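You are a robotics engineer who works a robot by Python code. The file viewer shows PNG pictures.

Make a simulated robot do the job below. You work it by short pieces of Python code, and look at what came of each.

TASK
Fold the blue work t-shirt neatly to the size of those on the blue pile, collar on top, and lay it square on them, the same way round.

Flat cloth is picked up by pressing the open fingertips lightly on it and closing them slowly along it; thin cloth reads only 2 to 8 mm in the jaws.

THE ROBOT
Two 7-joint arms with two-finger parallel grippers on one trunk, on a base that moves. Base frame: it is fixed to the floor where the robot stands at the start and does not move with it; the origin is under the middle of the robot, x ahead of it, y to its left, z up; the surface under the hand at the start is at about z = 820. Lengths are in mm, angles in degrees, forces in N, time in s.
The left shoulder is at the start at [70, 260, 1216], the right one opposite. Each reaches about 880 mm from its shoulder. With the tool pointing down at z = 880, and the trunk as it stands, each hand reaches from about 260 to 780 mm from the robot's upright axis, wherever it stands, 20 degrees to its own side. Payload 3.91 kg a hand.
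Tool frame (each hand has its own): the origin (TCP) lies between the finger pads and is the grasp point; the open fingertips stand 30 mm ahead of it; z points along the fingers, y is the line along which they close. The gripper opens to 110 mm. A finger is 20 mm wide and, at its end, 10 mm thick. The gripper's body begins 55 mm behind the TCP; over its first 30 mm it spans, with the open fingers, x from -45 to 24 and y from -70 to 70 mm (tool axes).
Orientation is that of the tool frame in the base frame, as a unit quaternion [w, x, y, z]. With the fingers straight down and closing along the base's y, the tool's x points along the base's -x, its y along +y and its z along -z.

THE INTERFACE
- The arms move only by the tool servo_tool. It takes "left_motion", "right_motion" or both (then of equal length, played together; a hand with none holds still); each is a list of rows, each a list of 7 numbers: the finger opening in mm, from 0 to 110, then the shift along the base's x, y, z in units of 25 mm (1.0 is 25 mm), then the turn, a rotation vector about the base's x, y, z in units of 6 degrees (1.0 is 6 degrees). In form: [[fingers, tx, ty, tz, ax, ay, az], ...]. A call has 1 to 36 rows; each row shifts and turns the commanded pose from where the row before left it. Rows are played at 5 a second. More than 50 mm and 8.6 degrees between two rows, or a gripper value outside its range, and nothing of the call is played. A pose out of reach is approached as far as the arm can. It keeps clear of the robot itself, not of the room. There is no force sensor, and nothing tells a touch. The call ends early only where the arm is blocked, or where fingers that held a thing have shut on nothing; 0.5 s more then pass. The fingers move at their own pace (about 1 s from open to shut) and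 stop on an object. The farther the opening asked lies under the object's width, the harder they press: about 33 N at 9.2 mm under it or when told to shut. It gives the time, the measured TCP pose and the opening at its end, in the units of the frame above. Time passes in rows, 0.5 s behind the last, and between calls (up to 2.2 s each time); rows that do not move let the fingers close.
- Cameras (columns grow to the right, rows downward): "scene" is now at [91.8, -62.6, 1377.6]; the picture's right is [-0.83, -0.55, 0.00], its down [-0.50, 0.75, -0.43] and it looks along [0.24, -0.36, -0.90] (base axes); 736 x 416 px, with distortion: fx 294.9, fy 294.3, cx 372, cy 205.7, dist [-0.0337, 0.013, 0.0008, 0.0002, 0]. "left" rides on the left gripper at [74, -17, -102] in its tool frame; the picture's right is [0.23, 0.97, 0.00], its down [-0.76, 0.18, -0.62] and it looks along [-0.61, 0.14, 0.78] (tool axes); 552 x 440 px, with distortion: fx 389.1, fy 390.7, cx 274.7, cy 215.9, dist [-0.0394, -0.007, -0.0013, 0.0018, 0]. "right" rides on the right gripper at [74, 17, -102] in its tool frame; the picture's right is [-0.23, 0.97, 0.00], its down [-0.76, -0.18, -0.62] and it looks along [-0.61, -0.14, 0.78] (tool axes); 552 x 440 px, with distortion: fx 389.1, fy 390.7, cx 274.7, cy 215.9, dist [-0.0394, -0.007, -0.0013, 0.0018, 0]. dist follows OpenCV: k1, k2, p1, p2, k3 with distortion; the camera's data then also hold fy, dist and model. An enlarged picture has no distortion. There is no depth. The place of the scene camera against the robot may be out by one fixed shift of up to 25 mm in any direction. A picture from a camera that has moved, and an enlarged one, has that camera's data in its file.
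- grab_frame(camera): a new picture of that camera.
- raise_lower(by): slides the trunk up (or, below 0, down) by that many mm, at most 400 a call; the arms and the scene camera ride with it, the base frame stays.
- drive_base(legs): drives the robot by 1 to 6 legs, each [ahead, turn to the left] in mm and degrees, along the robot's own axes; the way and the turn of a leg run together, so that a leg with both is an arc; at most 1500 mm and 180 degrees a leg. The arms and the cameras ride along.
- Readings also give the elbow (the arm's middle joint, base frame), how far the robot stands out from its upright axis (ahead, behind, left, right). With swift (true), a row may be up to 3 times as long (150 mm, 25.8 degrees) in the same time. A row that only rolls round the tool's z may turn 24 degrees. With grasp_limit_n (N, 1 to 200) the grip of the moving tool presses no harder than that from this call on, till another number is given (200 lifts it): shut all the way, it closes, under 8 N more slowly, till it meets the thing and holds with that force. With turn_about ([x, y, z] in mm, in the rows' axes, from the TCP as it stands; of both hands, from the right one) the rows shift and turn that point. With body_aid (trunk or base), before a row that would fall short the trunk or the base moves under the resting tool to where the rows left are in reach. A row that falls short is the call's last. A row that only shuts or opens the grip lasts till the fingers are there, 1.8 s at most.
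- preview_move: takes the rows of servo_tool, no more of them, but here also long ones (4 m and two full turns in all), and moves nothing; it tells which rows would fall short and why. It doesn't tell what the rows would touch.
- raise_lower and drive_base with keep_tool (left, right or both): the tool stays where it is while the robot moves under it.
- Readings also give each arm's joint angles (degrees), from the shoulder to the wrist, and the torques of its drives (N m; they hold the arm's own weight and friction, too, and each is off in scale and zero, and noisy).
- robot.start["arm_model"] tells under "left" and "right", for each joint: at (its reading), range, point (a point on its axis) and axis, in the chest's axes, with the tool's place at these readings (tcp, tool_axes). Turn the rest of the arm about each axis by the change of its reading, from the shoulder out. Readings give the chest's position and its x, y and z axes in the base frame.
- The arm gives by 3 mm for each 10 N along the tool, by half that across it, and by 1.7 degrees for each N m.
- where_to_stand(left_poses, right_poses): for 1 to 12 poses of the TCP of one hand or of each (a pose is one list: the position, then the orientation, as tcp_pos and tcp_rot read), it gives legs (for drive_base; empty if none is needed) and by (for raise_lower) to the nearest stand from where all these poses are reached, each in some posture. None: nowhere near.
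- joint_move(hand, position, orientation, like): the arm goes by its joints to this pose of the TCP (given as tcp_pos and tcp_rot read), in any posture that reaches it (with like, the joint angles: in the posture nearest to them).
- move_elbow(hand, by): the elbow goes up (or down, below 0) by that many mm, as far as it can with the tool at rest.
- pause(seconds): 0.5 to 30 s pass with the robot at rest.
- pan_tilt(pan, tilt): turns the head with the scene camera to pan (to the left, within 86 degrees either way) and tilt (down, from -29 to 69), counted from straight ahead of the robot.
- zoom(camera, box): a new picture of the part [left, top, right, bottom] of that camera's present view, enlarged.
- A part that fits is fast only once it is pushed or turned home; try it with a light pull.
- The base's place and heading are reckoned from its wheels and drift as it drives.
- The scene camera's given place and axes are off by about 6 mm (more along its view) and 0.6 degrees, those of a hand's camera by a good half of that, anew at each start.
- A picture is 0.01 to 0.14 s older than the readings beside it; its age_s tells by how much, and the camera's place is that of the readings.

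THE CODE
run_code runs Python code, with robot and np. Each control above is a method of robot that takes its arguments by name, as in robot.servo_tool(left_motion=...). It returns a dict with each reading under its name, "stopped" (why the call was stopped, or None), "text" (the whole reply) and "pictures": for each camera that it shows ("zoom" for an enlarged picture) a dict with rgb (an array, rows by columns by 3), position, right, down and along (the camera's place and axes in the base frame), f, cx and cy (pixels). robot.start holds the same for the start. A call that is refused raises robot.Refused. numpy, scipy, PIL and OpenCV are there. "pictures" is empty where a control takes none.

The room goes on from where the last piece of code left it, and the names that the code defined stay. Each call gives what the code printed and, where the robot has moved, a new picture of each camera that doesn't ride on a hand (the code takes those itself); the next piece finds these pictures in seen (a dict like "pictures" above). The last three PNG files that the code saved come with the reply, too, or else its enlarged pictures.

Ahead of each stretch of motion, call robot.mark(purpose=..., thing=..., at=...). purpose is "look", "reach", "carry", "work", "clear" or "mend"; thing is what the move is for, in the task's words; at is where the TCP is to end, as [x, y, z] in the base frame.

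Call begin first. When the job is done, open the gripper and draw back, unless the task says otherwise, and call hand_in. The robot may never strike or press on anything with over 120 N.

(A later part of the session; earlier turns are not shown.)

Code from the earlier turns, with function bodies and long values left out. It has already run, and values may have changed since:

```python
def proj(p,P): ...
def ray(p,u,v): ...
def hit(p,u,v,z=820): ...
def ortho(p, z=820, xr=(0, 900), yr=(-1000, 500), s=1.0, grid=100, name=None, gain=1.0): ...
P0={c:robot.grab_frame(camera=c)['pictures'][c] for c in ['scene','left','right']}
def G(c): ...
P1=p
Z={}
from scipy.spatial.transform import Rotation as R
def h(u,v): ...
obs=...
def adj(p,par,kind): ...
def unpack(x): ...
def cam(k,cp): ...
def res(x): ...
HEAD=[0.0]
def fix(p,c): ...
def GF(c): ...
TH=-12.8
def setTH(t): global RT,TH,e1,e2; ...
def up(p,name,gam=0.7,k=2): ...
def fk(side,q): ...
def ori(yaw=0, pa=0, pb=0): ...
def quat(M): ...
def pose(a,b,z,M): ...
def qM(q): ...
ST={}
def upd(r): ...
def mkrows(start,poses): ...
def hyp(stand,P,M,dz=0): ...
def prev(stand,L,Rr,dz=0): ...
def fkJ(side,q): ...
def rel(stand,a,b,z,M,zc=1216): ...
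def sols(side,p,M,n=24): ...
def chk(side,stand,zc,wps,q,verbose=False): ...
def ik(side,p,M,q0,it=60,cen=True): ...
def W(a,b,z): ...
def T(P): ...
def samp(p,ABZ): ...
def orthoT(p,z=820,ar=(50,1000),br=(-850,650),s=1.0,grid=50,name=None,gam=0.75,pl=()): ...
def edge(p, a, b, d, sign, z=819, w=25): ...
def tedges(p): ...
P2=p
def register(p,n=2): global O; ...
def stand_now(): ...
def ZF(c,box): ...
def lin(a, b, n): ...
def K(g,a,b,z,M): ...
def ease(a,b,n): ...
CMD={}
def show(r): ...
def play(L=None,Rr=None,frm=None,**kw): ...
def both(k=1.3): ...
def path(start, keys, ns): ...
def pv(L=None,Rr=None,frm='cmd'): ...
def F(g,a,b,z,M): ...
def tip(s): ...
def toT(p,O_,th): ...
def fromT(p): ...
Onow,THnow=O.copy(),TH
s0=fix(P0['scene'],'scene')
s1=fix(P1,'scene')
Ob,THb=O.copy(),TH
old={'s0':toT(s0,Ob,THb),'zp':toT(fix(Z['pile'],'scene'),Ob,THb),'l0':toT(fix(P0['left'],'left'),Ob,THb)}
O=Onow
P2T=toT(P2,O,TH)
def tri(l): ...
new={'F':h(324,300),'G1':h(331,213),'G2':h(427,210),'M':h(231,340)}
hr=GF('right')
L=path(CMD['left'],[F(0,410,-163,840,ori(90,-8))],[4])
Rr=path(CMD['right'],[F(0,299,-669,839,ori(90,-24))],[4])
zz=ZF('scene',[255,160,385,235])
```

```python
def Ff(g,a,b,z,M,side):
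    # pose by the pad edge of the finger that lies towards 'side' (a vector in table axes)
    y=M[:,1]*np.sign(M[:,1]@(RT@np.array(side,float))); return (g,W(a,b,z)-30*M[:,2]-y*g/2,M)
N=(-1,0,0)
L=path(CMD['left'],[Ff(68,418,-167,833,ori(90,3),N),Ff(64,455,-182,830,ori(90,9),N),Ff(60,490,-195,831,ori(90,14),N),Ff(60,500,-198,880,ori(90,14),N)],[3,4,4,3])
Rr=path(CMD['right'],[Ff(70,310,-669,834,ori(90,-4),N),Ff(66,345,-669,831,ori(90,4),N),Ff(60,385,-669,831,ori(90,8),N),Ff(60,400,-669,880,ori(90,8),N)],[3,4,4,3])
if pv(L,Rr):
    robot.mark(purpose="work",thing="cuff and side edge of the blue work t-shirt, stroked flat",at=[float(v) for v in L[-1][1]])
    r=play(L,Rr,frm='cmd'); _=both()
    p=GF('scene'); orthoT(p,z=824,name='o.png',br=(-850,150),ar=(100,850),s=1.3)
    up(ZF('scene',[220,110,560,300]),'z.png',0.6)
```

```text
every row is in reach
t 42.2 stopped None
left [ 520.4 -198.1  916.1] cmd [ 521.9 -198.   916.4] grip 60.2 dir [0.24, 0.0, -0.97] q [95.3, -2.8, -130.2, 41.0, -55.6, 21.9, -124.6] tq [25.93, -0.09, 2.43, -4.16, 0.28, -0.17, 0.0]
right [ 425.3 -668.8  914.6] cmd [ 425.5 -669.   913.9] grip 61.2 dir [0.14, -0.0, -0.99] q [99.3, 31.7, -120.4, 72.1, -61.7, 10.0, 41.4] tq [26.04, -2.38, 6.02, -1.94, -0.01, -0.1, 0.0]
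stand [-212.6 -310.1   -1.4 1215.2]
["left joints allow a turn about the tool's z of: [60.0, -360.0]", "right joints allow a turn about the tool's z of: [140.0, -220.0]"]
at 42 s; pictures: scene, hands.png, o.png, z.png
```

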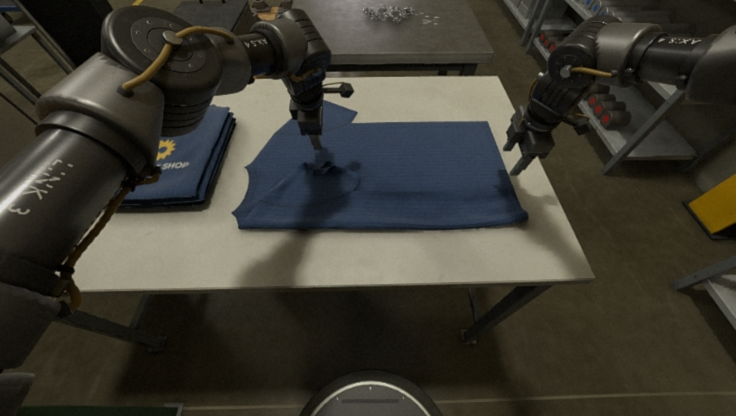

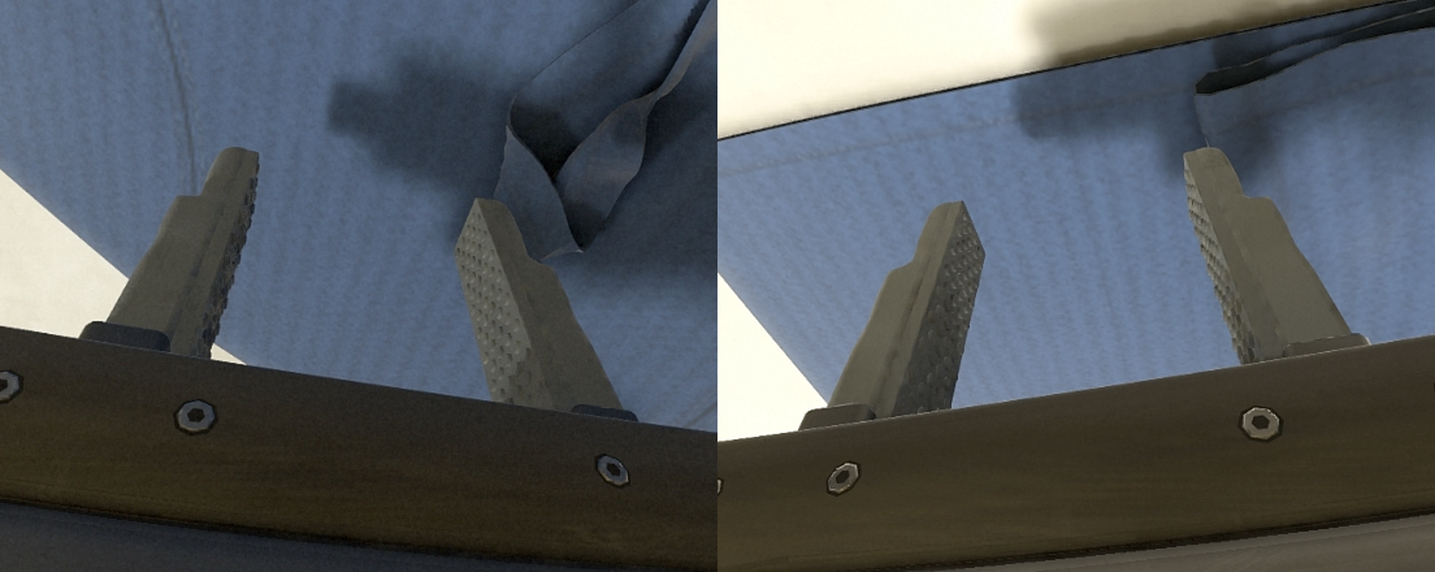

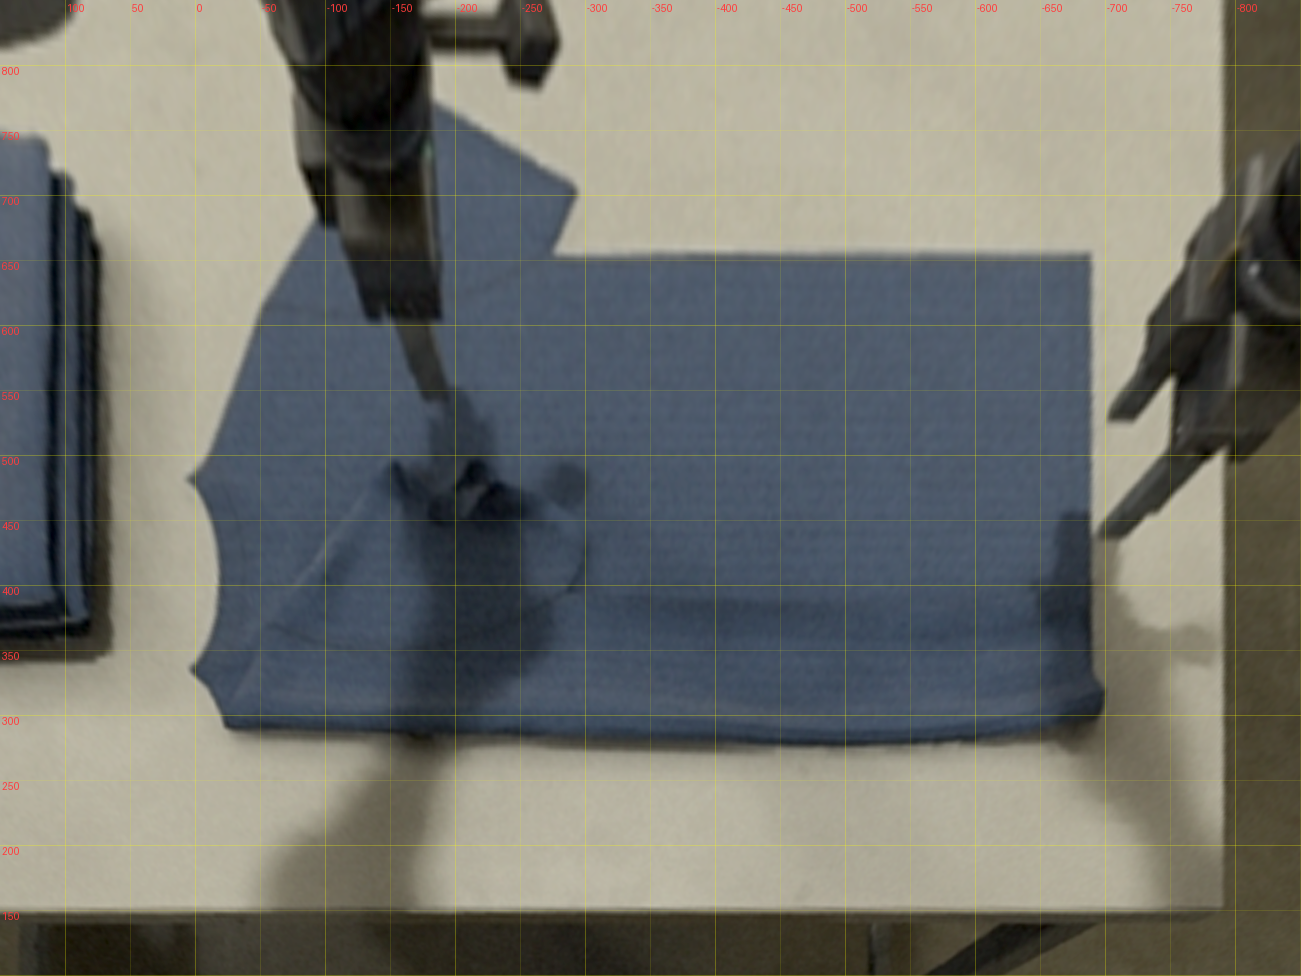

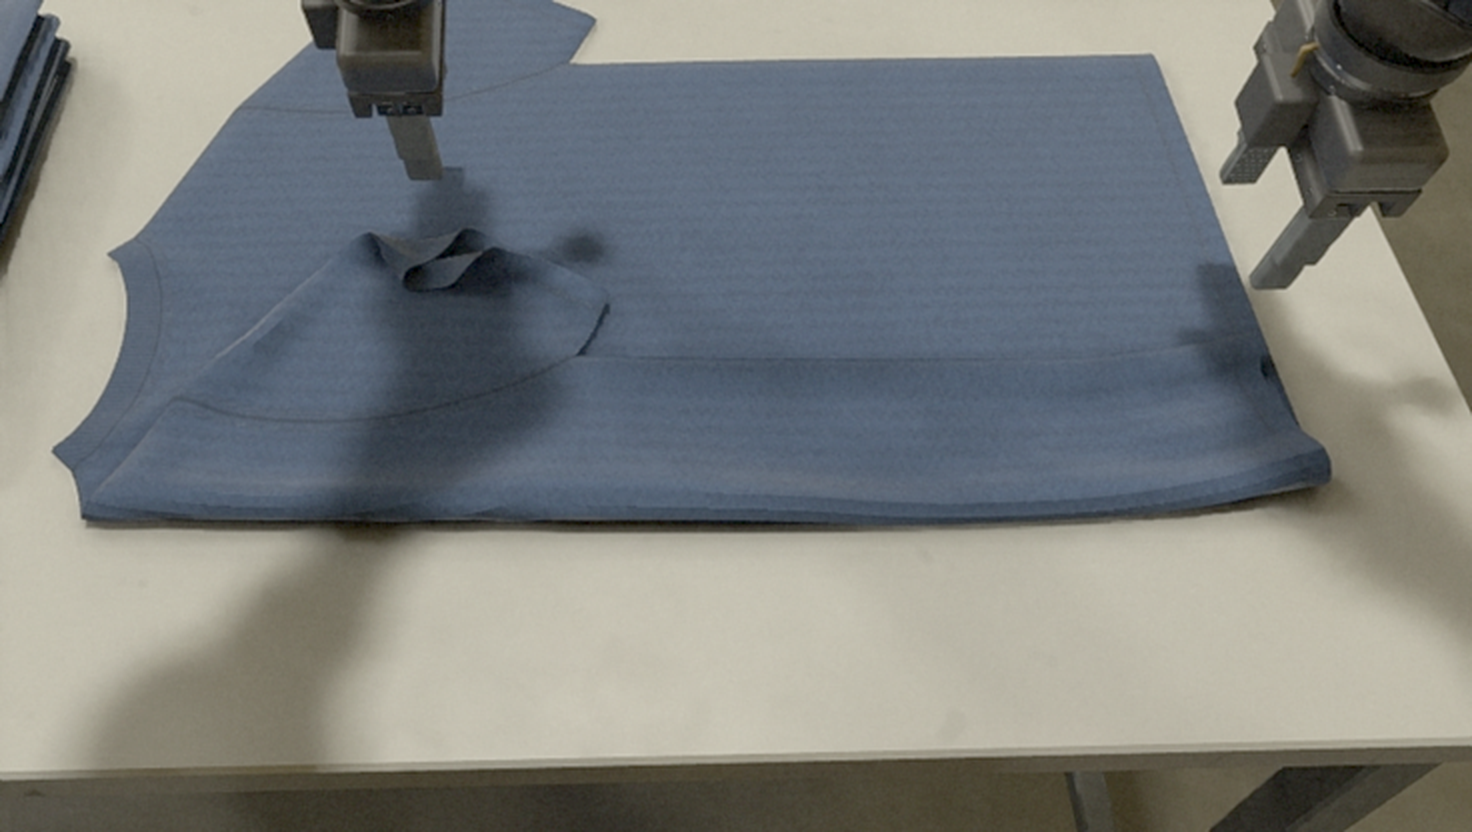

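```python
up(ZF('scene',[450,165,560,240]),'a.png',0.55)
up(ZF('scene',[225,150,375,240]),'b.png',0.55)
zz=ZF('scene',[220,110,560,300]); orthoT(zz,z=826,ar=(240,680),br=(-720,30),s=2,grid=20,name='c.png',gam=0.6)
```

```text
at 42 s; pictures: a.png, b.png, c.png
```

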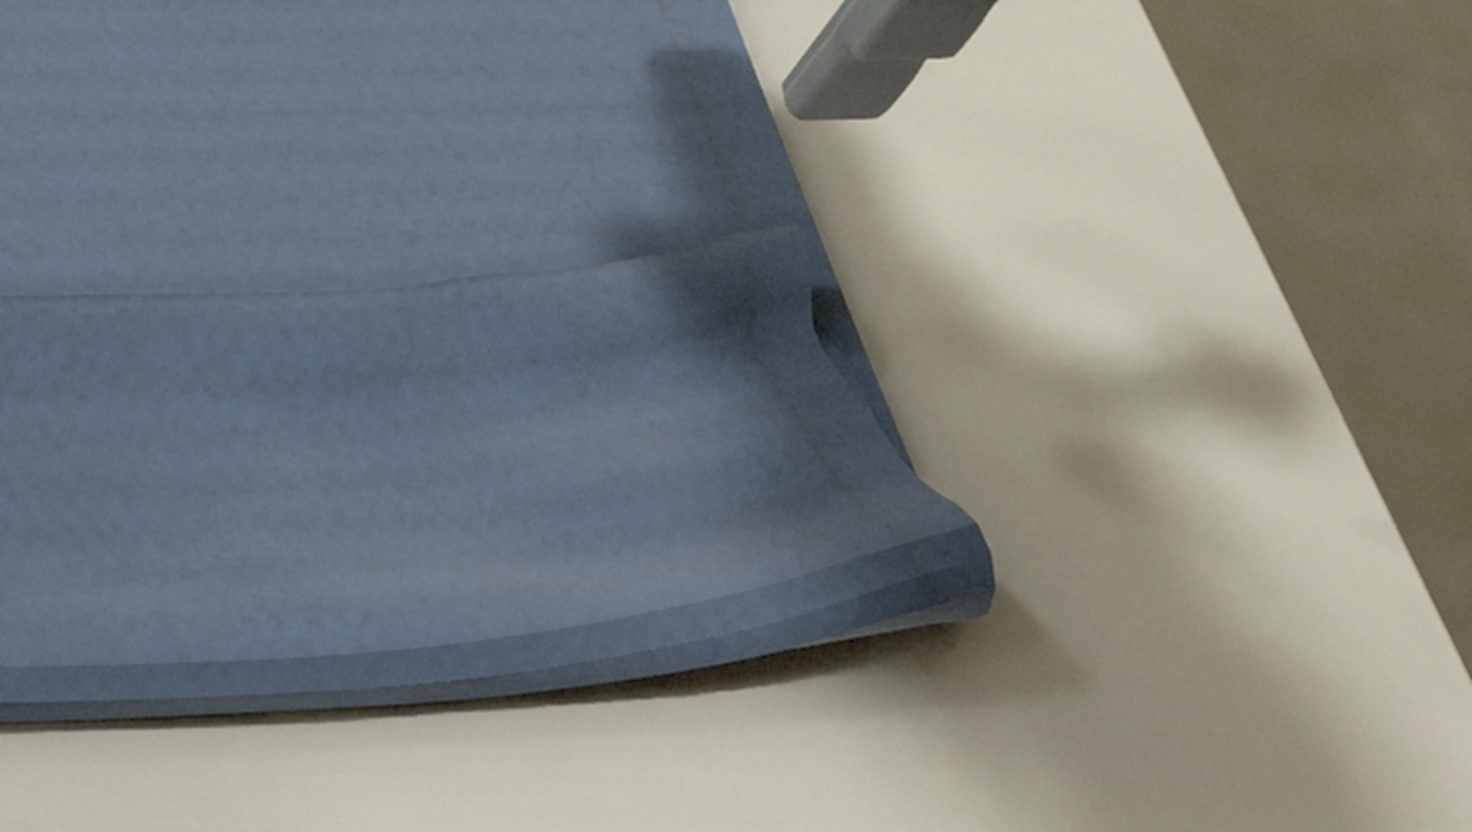

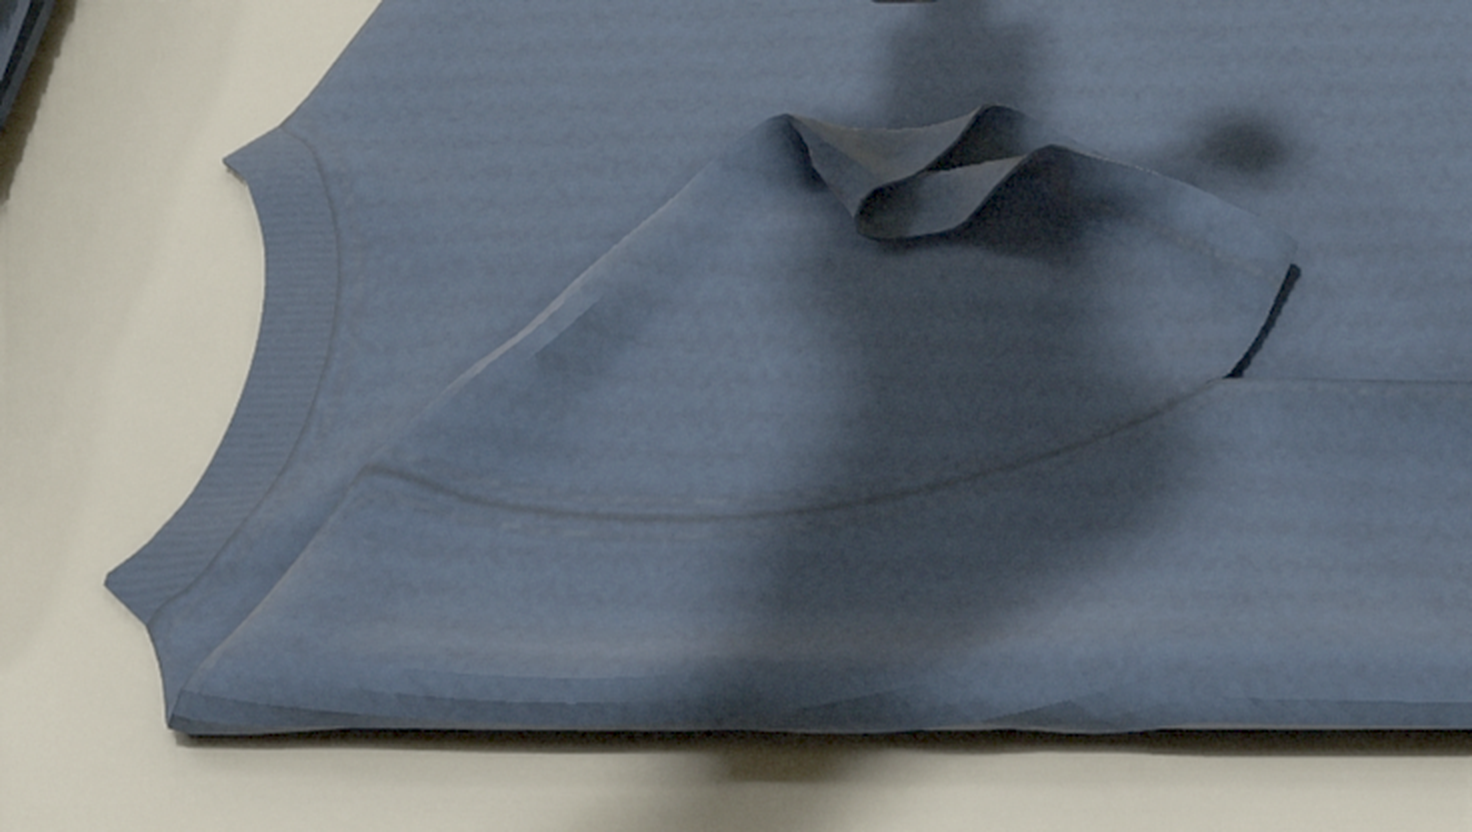

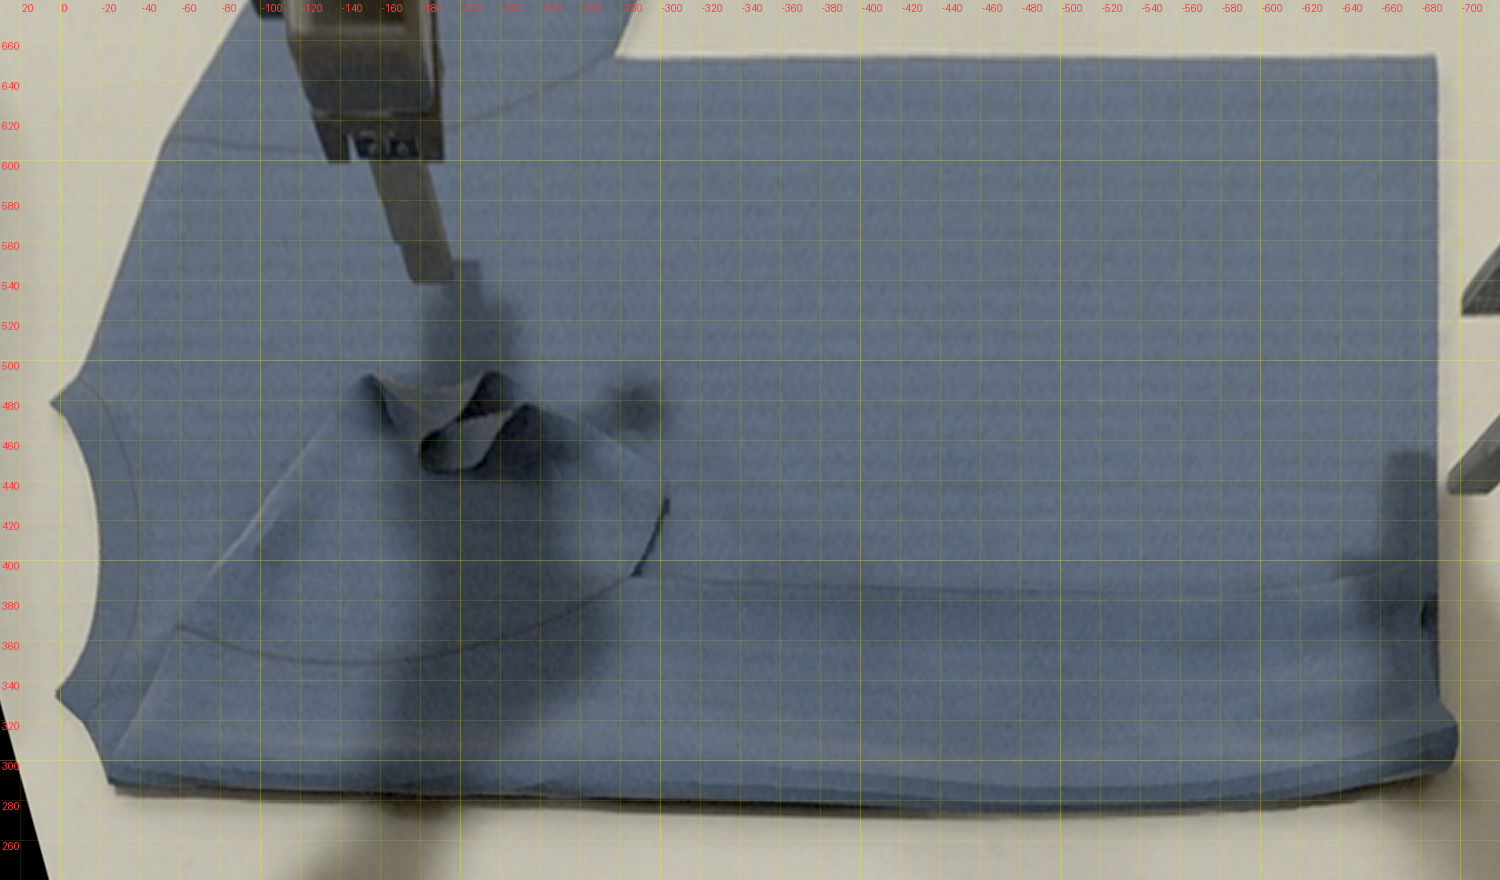

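```python
FAR=(1,0,0)
Ml=ori(67,2); Mr=ori(90,-4)
L=path(CMD['left'],[Ff(12,404,-174,872,Ml,N),Ff(12,404,-174,832,Ml,N),Ff(12,404,-174,823.5,Ml,N)],[6,3,2])
Rr=path(CMD['right'],[Ff(27,412,-668,862,Mr,FAR),Ff(27,412,-668,830,Mr,FAR),Ff(27,412,-668,821,Mr,FAR)],[6,3,2])
L+=[L[-1]]; Rr+=[Rr[-1]]
for gl_,gr_ in zip([24,36,48,60,72,84,96,108],[31,35,39,43,47,51,55,55]):
    L.append(Ff(gl_,404,-174,823.5,Ml,N)); Rr.append(Ff(gr_,412,-668,821,ori(90,-4+1.2*(gr_-27)/28),FAR))
L+=[L[-1]]; Rr+=[Rr[-1]]
L+=path(L[-1],[Ff(108,404,-174,835,Ml,N),Ff(108,420,-174,900,ori(75,2),N)],[2,3]); Rr+=path(Rr[-1],[Ff(55,412,-668,835,ori(90,-3),FAR),Ff(55,440,-672,890,ori(90),FAR)],[2,3])
if pv(L,Rr):
    robot.mark(purpose="mend",thing="cuff and hem end of the blue work t-shirt, smoothed",at=[float(v) for v in L[-1][1]])
    r=play(L,Rr,frm='cmd'); _=both()
    zz=ZF('scene',[220,110,560,300]); up(zz,'z.png',0.6); orthoT(zz,z=826,ar=(240,680),br=(-720,30),s=2,grid=20,name='c.png',gam=0.6)
```

```text
every row is in reach
t 48.0 stopped None
left [ 469.7 -189.1  932.3] cmd [ 471.1 -188.   931.8] grip 107.7 dir [0.03, 0.0, -1.0] q [98.8, -1.2, -130.4, 46.9, -62.9, 31.6, -139.9] tq [25.73, 0.06, 2.69, -3.99, 0.06, -0.13, -0.02]
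right [ 413.1 -671.8  920.2] cmd [ 412.5 -672.   920. ] grip 54.5 dir [-0.01, -0.0, -1.0] q [99.5, 27.7, -122.9, 64.8, -67.6, 19.4, 37.2] tq [26.4, -1.83, 5.88, -2.21, -0.14, -0.14, 0.07]
stand [-212.5 -310.3   -1.4 1217.2]
["left joints allow a turn about the tool's z of: [40.0, -330.0]", "right joints allow a turn about the tool's z of: [140.0, -220.0]"]
at 48 s; pictures: scene, hands.png, z.png, c.png
```

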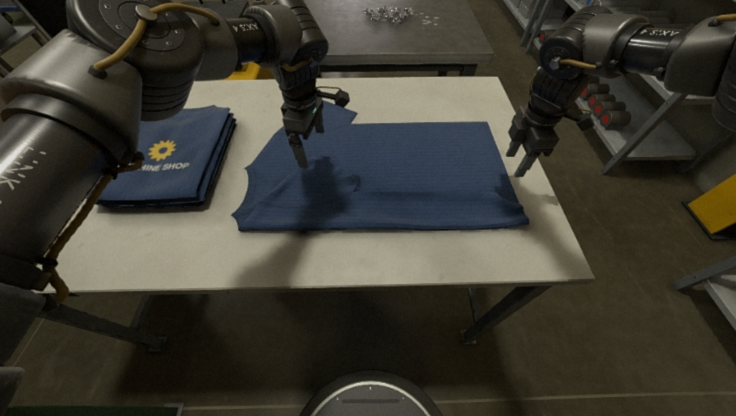

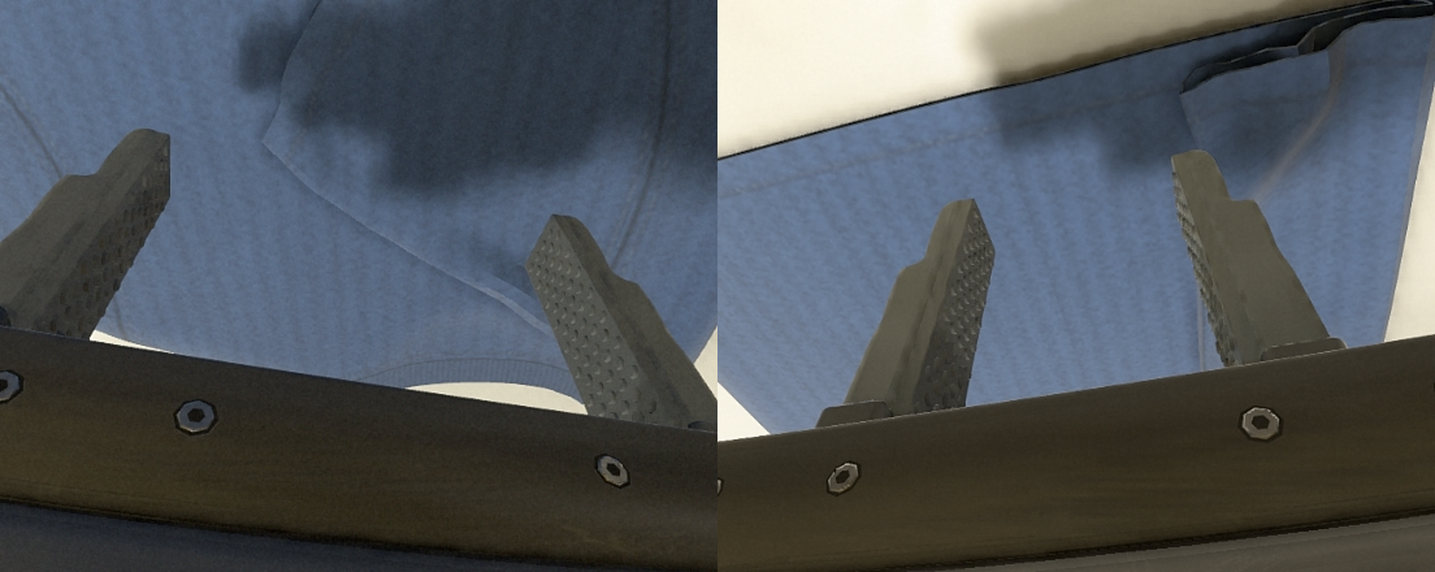

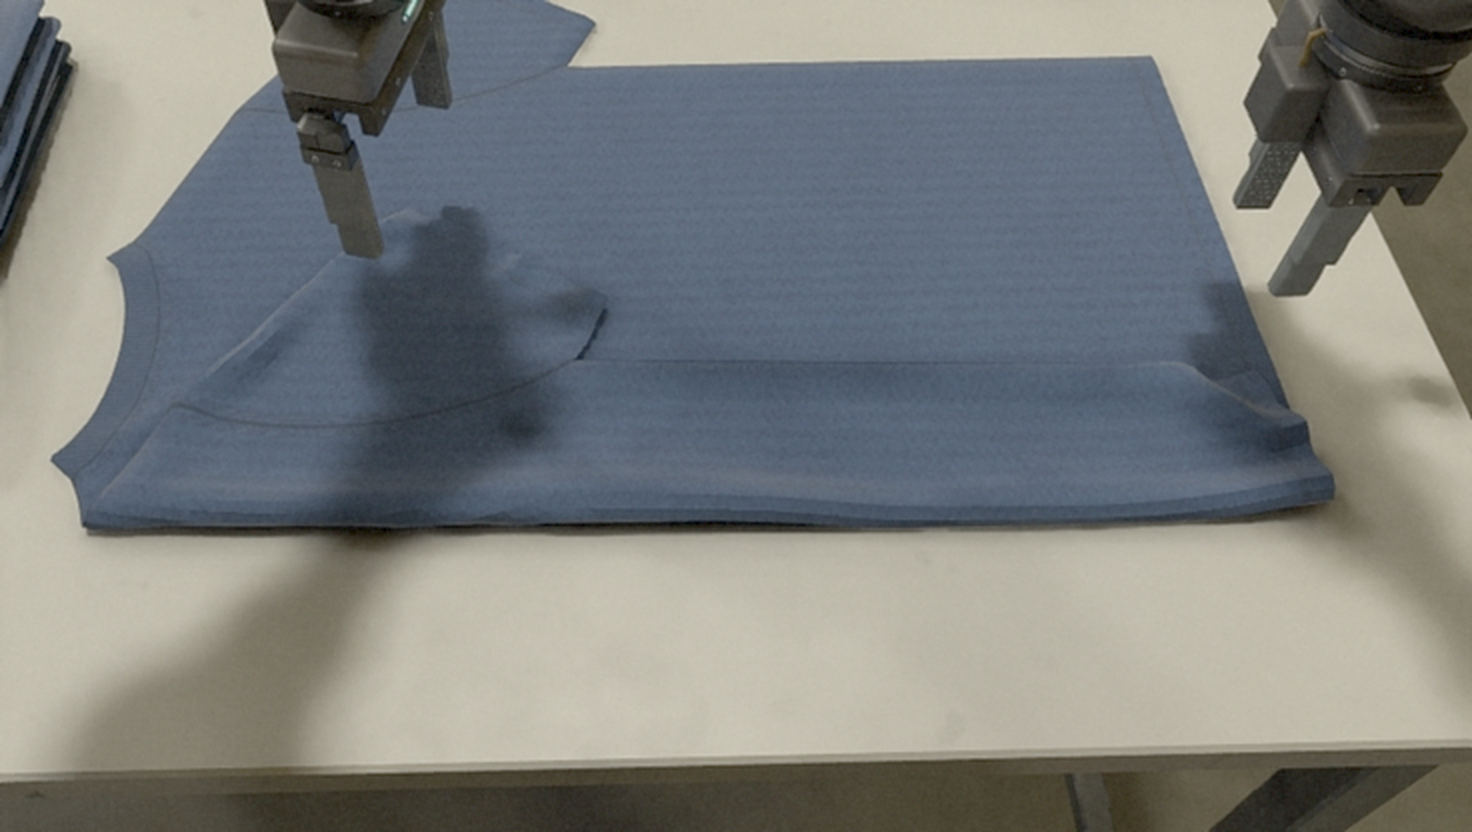

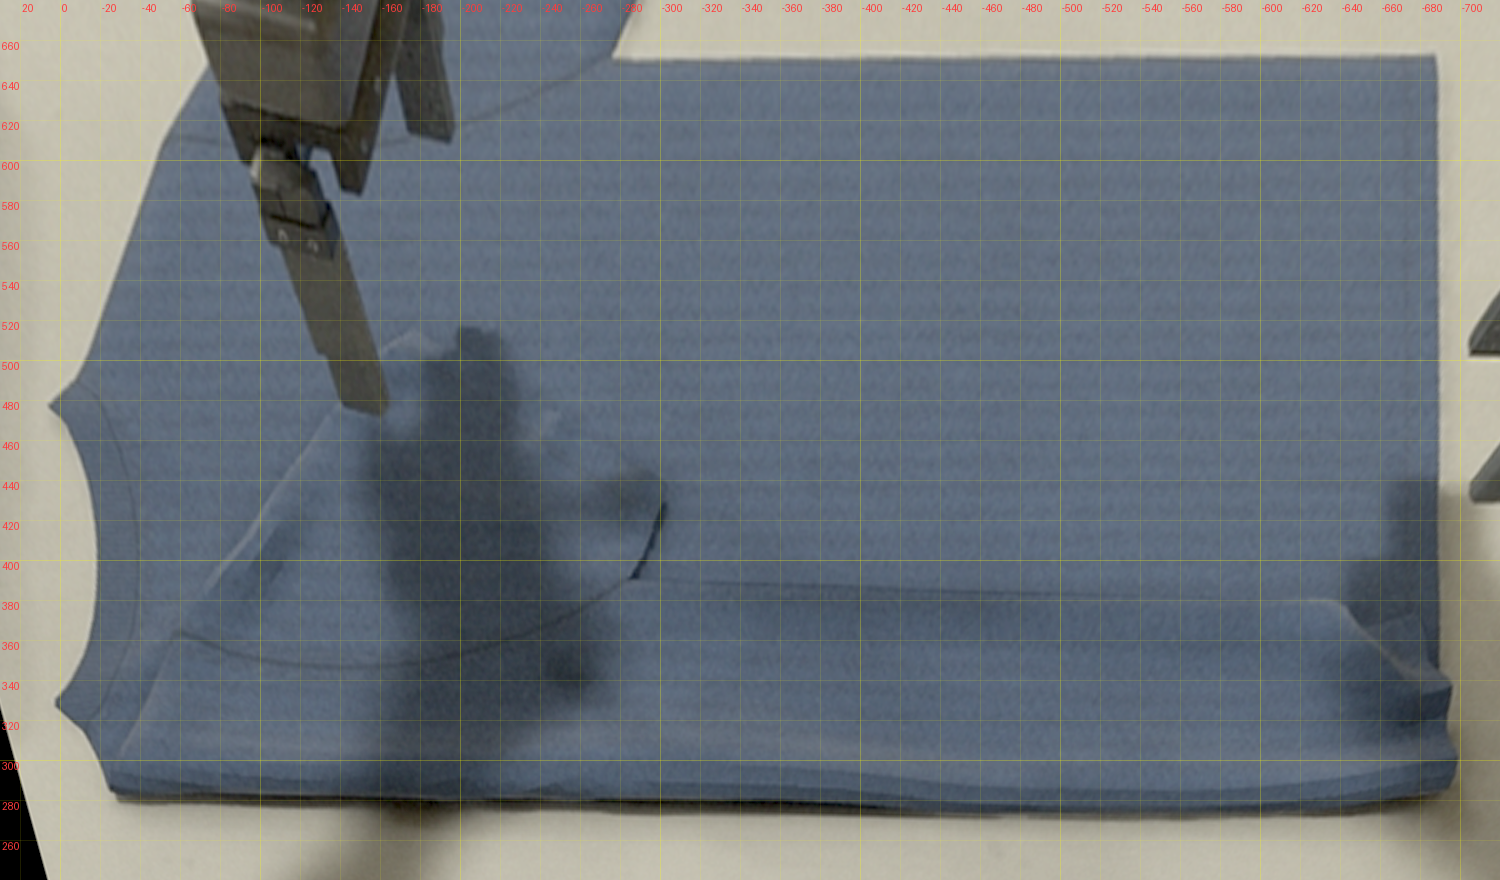

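```python
qL=ST['r']['left_joint angles']; qR=ST['r']['right_joint angles']
for stand in ((-10,-330,-12),(-10,-360,-15),(-20,-400,-12),(-10,-400,-20),(0,-430,-15)):
    L=[(744,-163,850,ori(90)),(680,-163,970,ori(90,10)),(567,-163,1010,ori(90,20)),(410,-163,870,ori(90,8)),(350,-190,865,ori(90,-10))]
    Rr=[(626,-669,850,ori(90)),(567,-669,900,ori(90,15)),(515,-669,865,ori(90,40)),(440,-669,865,ori(90,0))]
    L3=[(510,-660,855,ori(180)),(510,-350,1100,ori(180)),(510,-50,870,ori(180))]
    R3=[(325,-660,855,ori(180)),(325,-350,1100,ori(180)),(325,-50,870,ori(180))]
    print(stand,'L',chk('left',stand,1216,L,qL),'| R',chk('right',stand,1216,Rr,qR),'|| L3',chk('left',stand,1216,L3,qL),'| R3',chk('right',stand,1216,R3,qR))
```

```text
(-10, -330, -12) L 0/0 0/18 0/16 0/7 0/9 | R 0/9 0/22 0/34 0/19 || L3 70/0 0/20 0/17 | R3 0/18 0/15 126/0
(-10, -360, -15) L 0/15 0/17 0/15 0/3 0/5 | R 1/0 0/22 0/33 0/19 || L3 40/0 0/19 0/15 | R3 0/19 0/8 155/0
(-20, -400, -12) L 3/0 0/17 0/15 0/7 0/8 | R 0/2 0/22 0/30 0/19 || L3 32/0 0/19 0/15 | R3 0/18 0/5 169/0
(-10, -400, -20) L 0/20 0/15 0/11 0/0 0/0 | R 15/0 0/22 0/31 0/20 || L3 0/1 0/17 0/12 | R3 0/20 3/0 182/0
(0, -430, -15) L 0/19 0/16 0/12 0/1 0/1 | R 0/7 0/22 0/26 0/20 || L3 0/0 0/18 0/13 | R3 0/18 4/0 188/0
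at 48 s; pictures: none, as the robot has not moved
```

```python
robot.mark(purpose="reach",thing="far sleeve and hem corner of the blue work t-shirt",at=[float(v) for v in W(744,-163,852)])
r=upd(robot.drive_base(legs=[[208,-11]])); CMD.clear(); print(r['stopped'])
HEAD[0]=r['robot x, y, heading'][2]
p=GF('scene'); register(p); show(r)
orthoT(p,z=822,name='o.png',br=(-850,450),ar=(130,950),s=1.1)
```

```text
None
reg [-10.6  -2.8   0. ] -11.97 20 18 9 med 0.48
t 50.4 stopped None
left [ 685.6 -341.4  932.6] cmd None grip 107.7 dir [0.04, -0.0, -1.0] q [98.7, -1.2, -130.4, 47.0, -62.9, 31.5, -139.9] tq [25.93, 0.89, 3.3, -3.48, 0.08, -0.17, 0.06]
right [ 537.7 -803.9  921.1] cmd None grip 54.5 dir [0.0, -0.0, -1.0] q [99.5, 28.0, -122.6, 65.3, -67.5, 19.1, 37.5] tq [26.78, -1.62, 5.55, -2.14, -0.15, -0.2, 0.03]
stand [  -7.5 -330.1  -12.4 1217.3]
at 50 s; pictures: scene, o.png
```

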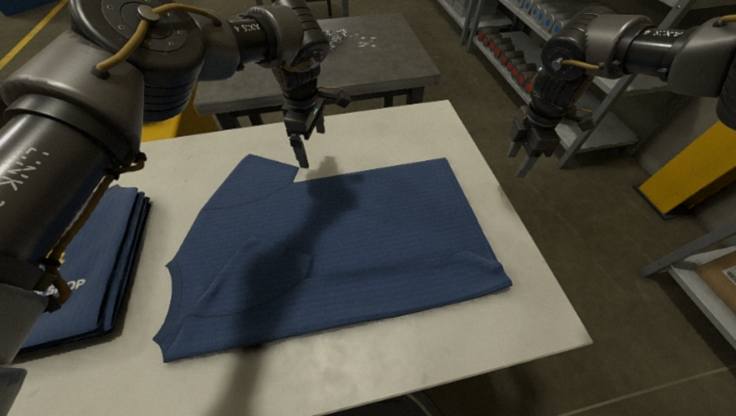

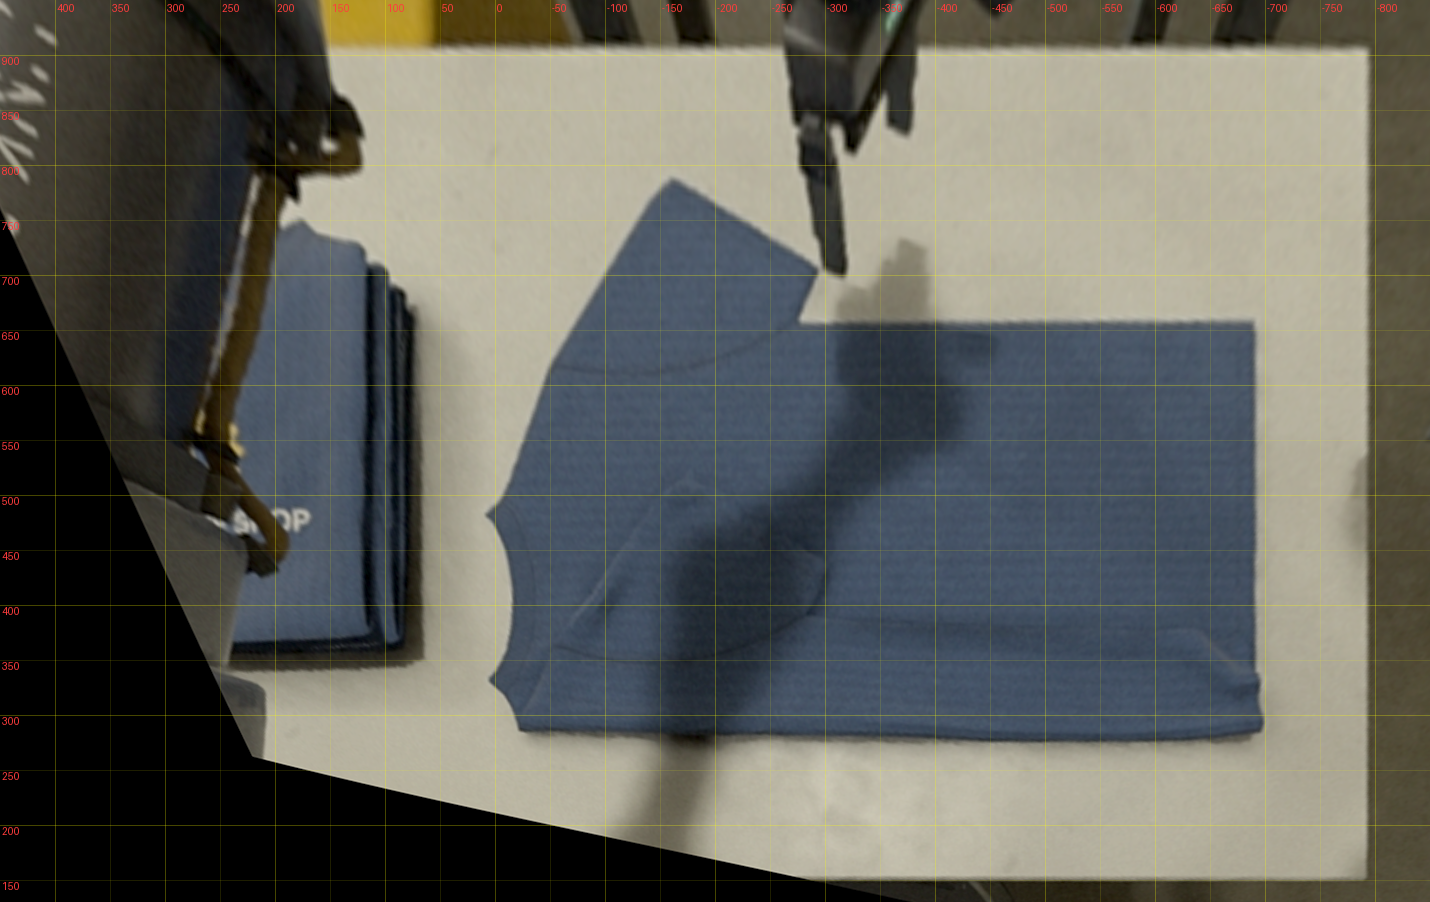

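```python
def farfold(aL,aR,af,n=22,bL=-172,bR=-668,zL=843,zR=839,tL=10,tR=45):
    L=[];Rr=[]; ts=np.arange(1,n+1)/n; ts=0.5*ts+0.5*(3*ts**2-2*ts**3)
    rl=aL-af; rr=aR-af
    for t in ts:
        th=np.radians(3+(180-3)*t)
        L.append(F(0,af+rl*np.cos(th),bL,824+0.9*rl*np.sin(th)+(zL-824)*t,ori(90,np.interp(t,[0,.15,.5,.8,1],[0,2,22,18,tL]))))
        th=np.radians(12+(180-12)*t)
        Rr.append(F(0,af+rr*np.cos(th),bR,824+(rr+4)*np.sin(th)+(zR-824)*t,ori(90,tR*t)))
    return L,Rr
La=path(ST['left'],[K(36,744,-172,905,ori(90))],[7]); Ra=path(ST['right'],[K(34,627,-668,905,ori(90))],[7])
Lf,Rf=farfold(728,612,574)
if pv(La+[K(36,744,-172,850,ori(90))]+Lf,Ra+[K(34,627,-668,850,ori(90))]+Rf,frm='st'):
    r=play(La,Ra)
    a,b=both()
    orthoT(a,z=823,ar=(680,840),br=(-240,-80),s=5,grid=10,name='a.png'); orthoT(b,z=823,ar=(550,710),br=(-730,-570),s=5,grid=10,name='b.png')
```

```text
every row is in reach
t 52.5 stopped None
left [ 745.  -173.1  904.6] cmd [ 744. -172.  905.] grip 36.1 dir [-0.0, 0.0, -1.0] q [92.7, 8.2, -140.8, 30.4, -61.6, 43.5, -135.5] tq [27.22, 0.13, 1.39, -4.13, -0.14, -0.12, 0.02]
right [ 627.8 -669.2  904.1] cmd [ 627. -668.  905.] grip 33.6 dir [0.0, 0.0, -1.0] q [92.7, -0.1, -131.8, 33.2, -66.3, 35.7, 27.6] tq [29.86, -0.18, 2.72, -3.75, -0.15, -0.2, 0.03]
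stand [  -6.6 -330.7  -12.4 1217.2]
["left joints allow a turn about the tool's z of: [40.0, -320.0]", "right joints allow a turn about the tool's z of: [160.0, -210.0]"]
at 52 s; pictures: scene, hands.png, a.png, b.png
```

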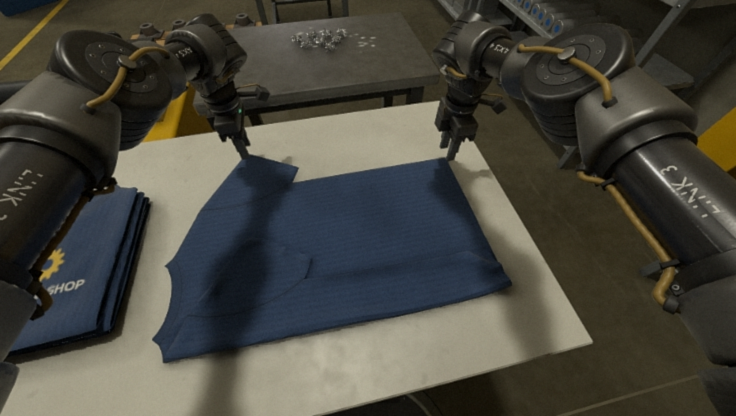

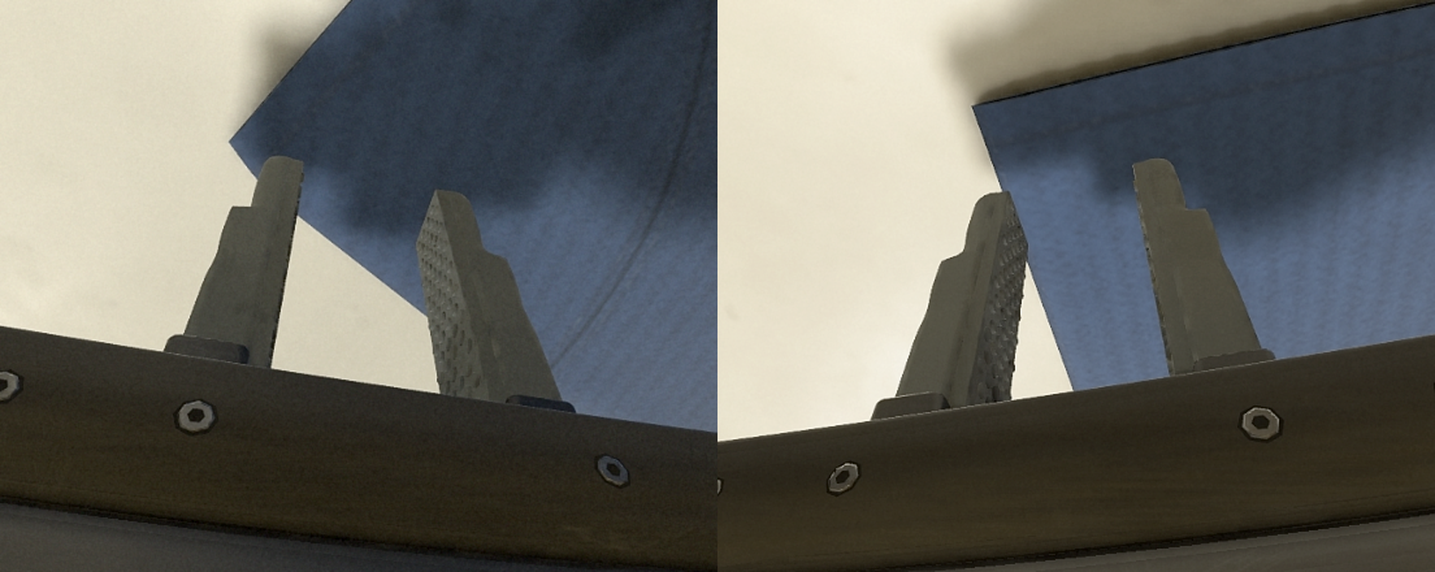

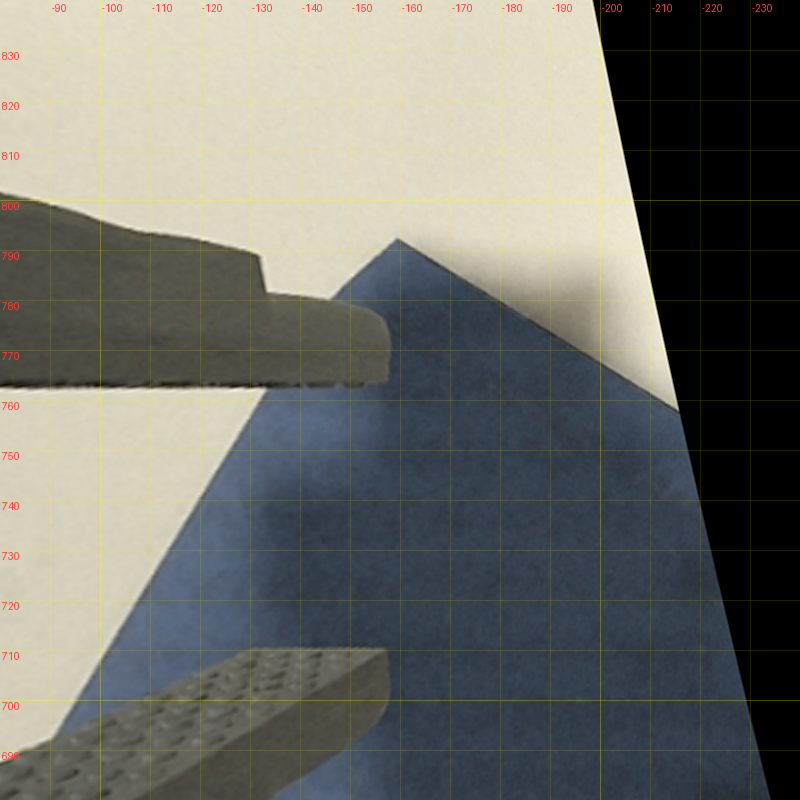

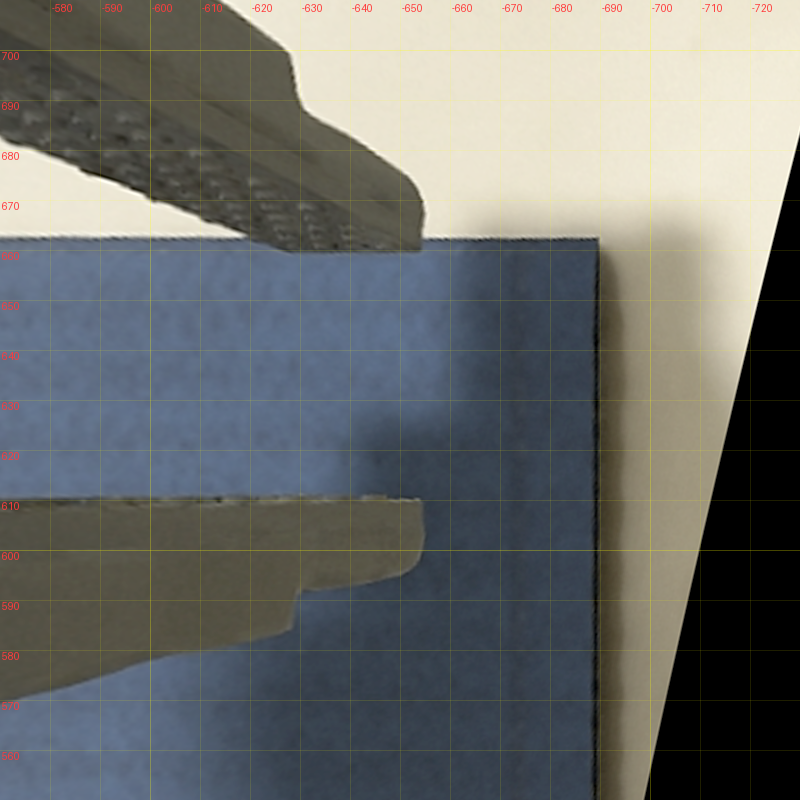

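```python
print(T(ST['left'][1]),T(ST['right'][1]),ST['r']['time'])
L=path(ST['left'],[K(36,747,-171,858,ori(90)),K(36,747,-171,850,ori(90))],[4,3]); Rr=path(ST['right'],[K(34,632,-668,858,ori(90)),K(34,632,-668,850,ori(90))],[4,3])
L+=[L[-1]]; Rr+=[Rr[-1]]
L+=[K(g,747-(36-max(g,4))/2,-171,850,ori(90)) for g in [31,26,21,16,10,0,0,0]]
Rr+=[K(g,632-(34-max(g,4))/2,-668,850,ori(90)) for g in [30,25,20,15,10,0,0,0]]
if pv(L,Rr,frm='st'):
    robot.mark(purpose="work",thing="far side of the blue work t-shirt",at=[float(v) for v in L[-1][1]])
    r=play(L,Rr); _=both()
```

```text
[ 745.  -173.1  904.6] [ 627.8 -669.2  904.1] 52.5
every row is in reach
t 55.8 stopped None
left [ 730.7 -170.6  853. ] cmd [ 731. -171.  850.] grip 3.4 dir [0.01, -0.0, -1.0] q [88.2, 11.7, -131.6, 34.3, -61.1, 32.1, -135.5] tq [22.43, 0.17, 1.78, -2.24, -0.21, 0.06, 0.06]
right [ 617.5 -667.3  853. ] cmd [ 617. -668.  850.] grip 4.4 dir [0.0, 0.0, -1.0] q [87.7, 0.7, -129.1, 33.2, -63.9, 30.3, 28.2] tq [25.2, -0.59, 2.61, -2.04, -0.25, -0.07, 0.05]
stand [  -8.  -330.7  -12.4 1216.5]
["left joints allow a turn about the tool's z of: [50.0, -320.0]", "right joints allow a turn about the tool's z of: [160.0, -220.0]"]
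at 56 s; pictures: scene, hands.png
```

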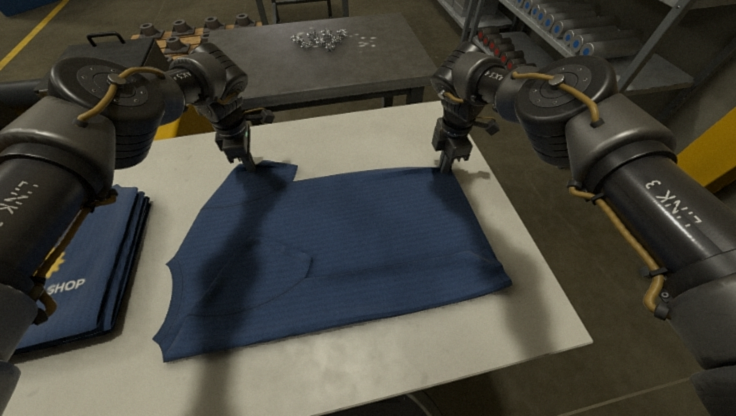

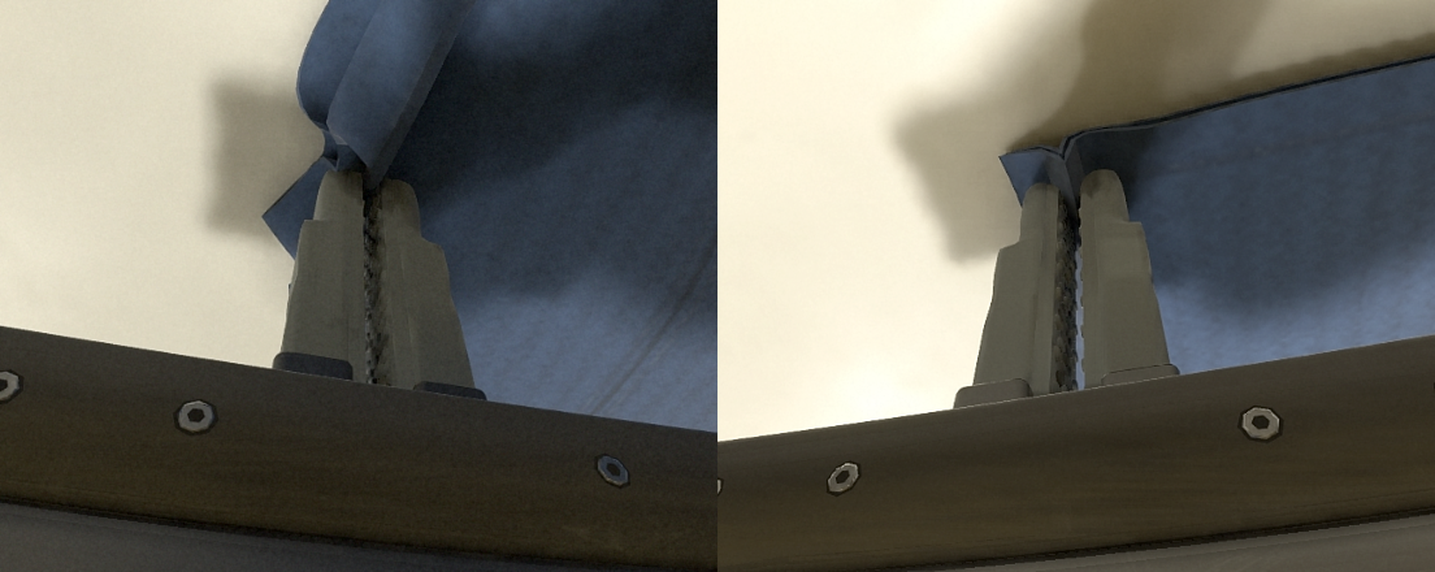

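```python
Lf,Rf=farfold(730,616,577,bL=-171,bR=-668,zL=846,zR=838)
if pv(Lf,Rf):
    robot.mark(purpose="work",thing="far side of the blue work t-shirt, folded in",at=[float(v) for v in Lf[-1][1]])
    r=play(Lf,Rf,frm='cmd'); a,b=both()
    zz=ZF('scene',[140,150,540,380]); up(zz,'z.png',0.6); orthoT(zz,z=828,ar=(240,640),br=(-720,30),s=2,grid=20,name='c.png',gam=0.6)
```

```text
every row is in reach
t 60.8 stopped None
left [ 418.8 -170.6  876. ] cmd [ 418.8 -171.   875.5] grip 3.4 dir [0.17, -0.0, -0.98] q [97.8, 31.6, -124.7, 137.2, -67.3, -26.4, -66.6] tq [17.49, -0.19, 4.69, 1.5, -0.11, -0.15, -0.02]
right [ 516.9 -668.   859.1] cmd [ 516.8 -668.   859.2] grip 4.2 dir [0.71, -0.01, -0.71] q [82.7, 40.5, -116.3, 110.8, -25.3, -49.0, 34.4] tq [21.14, 0.75, 7.54, 1.53, 1.0, -0.38, -0.05]
stand [  -6.5 -331.   -12.4 1217.5]
["left joints allow a turn about the tool's z of: [100.0, -240.0]", "right joints allow a turn about the tool's z of: [240.0, -220.0]"]
at 61 s; pictures: scene, hands.png, z.png, c.png
```

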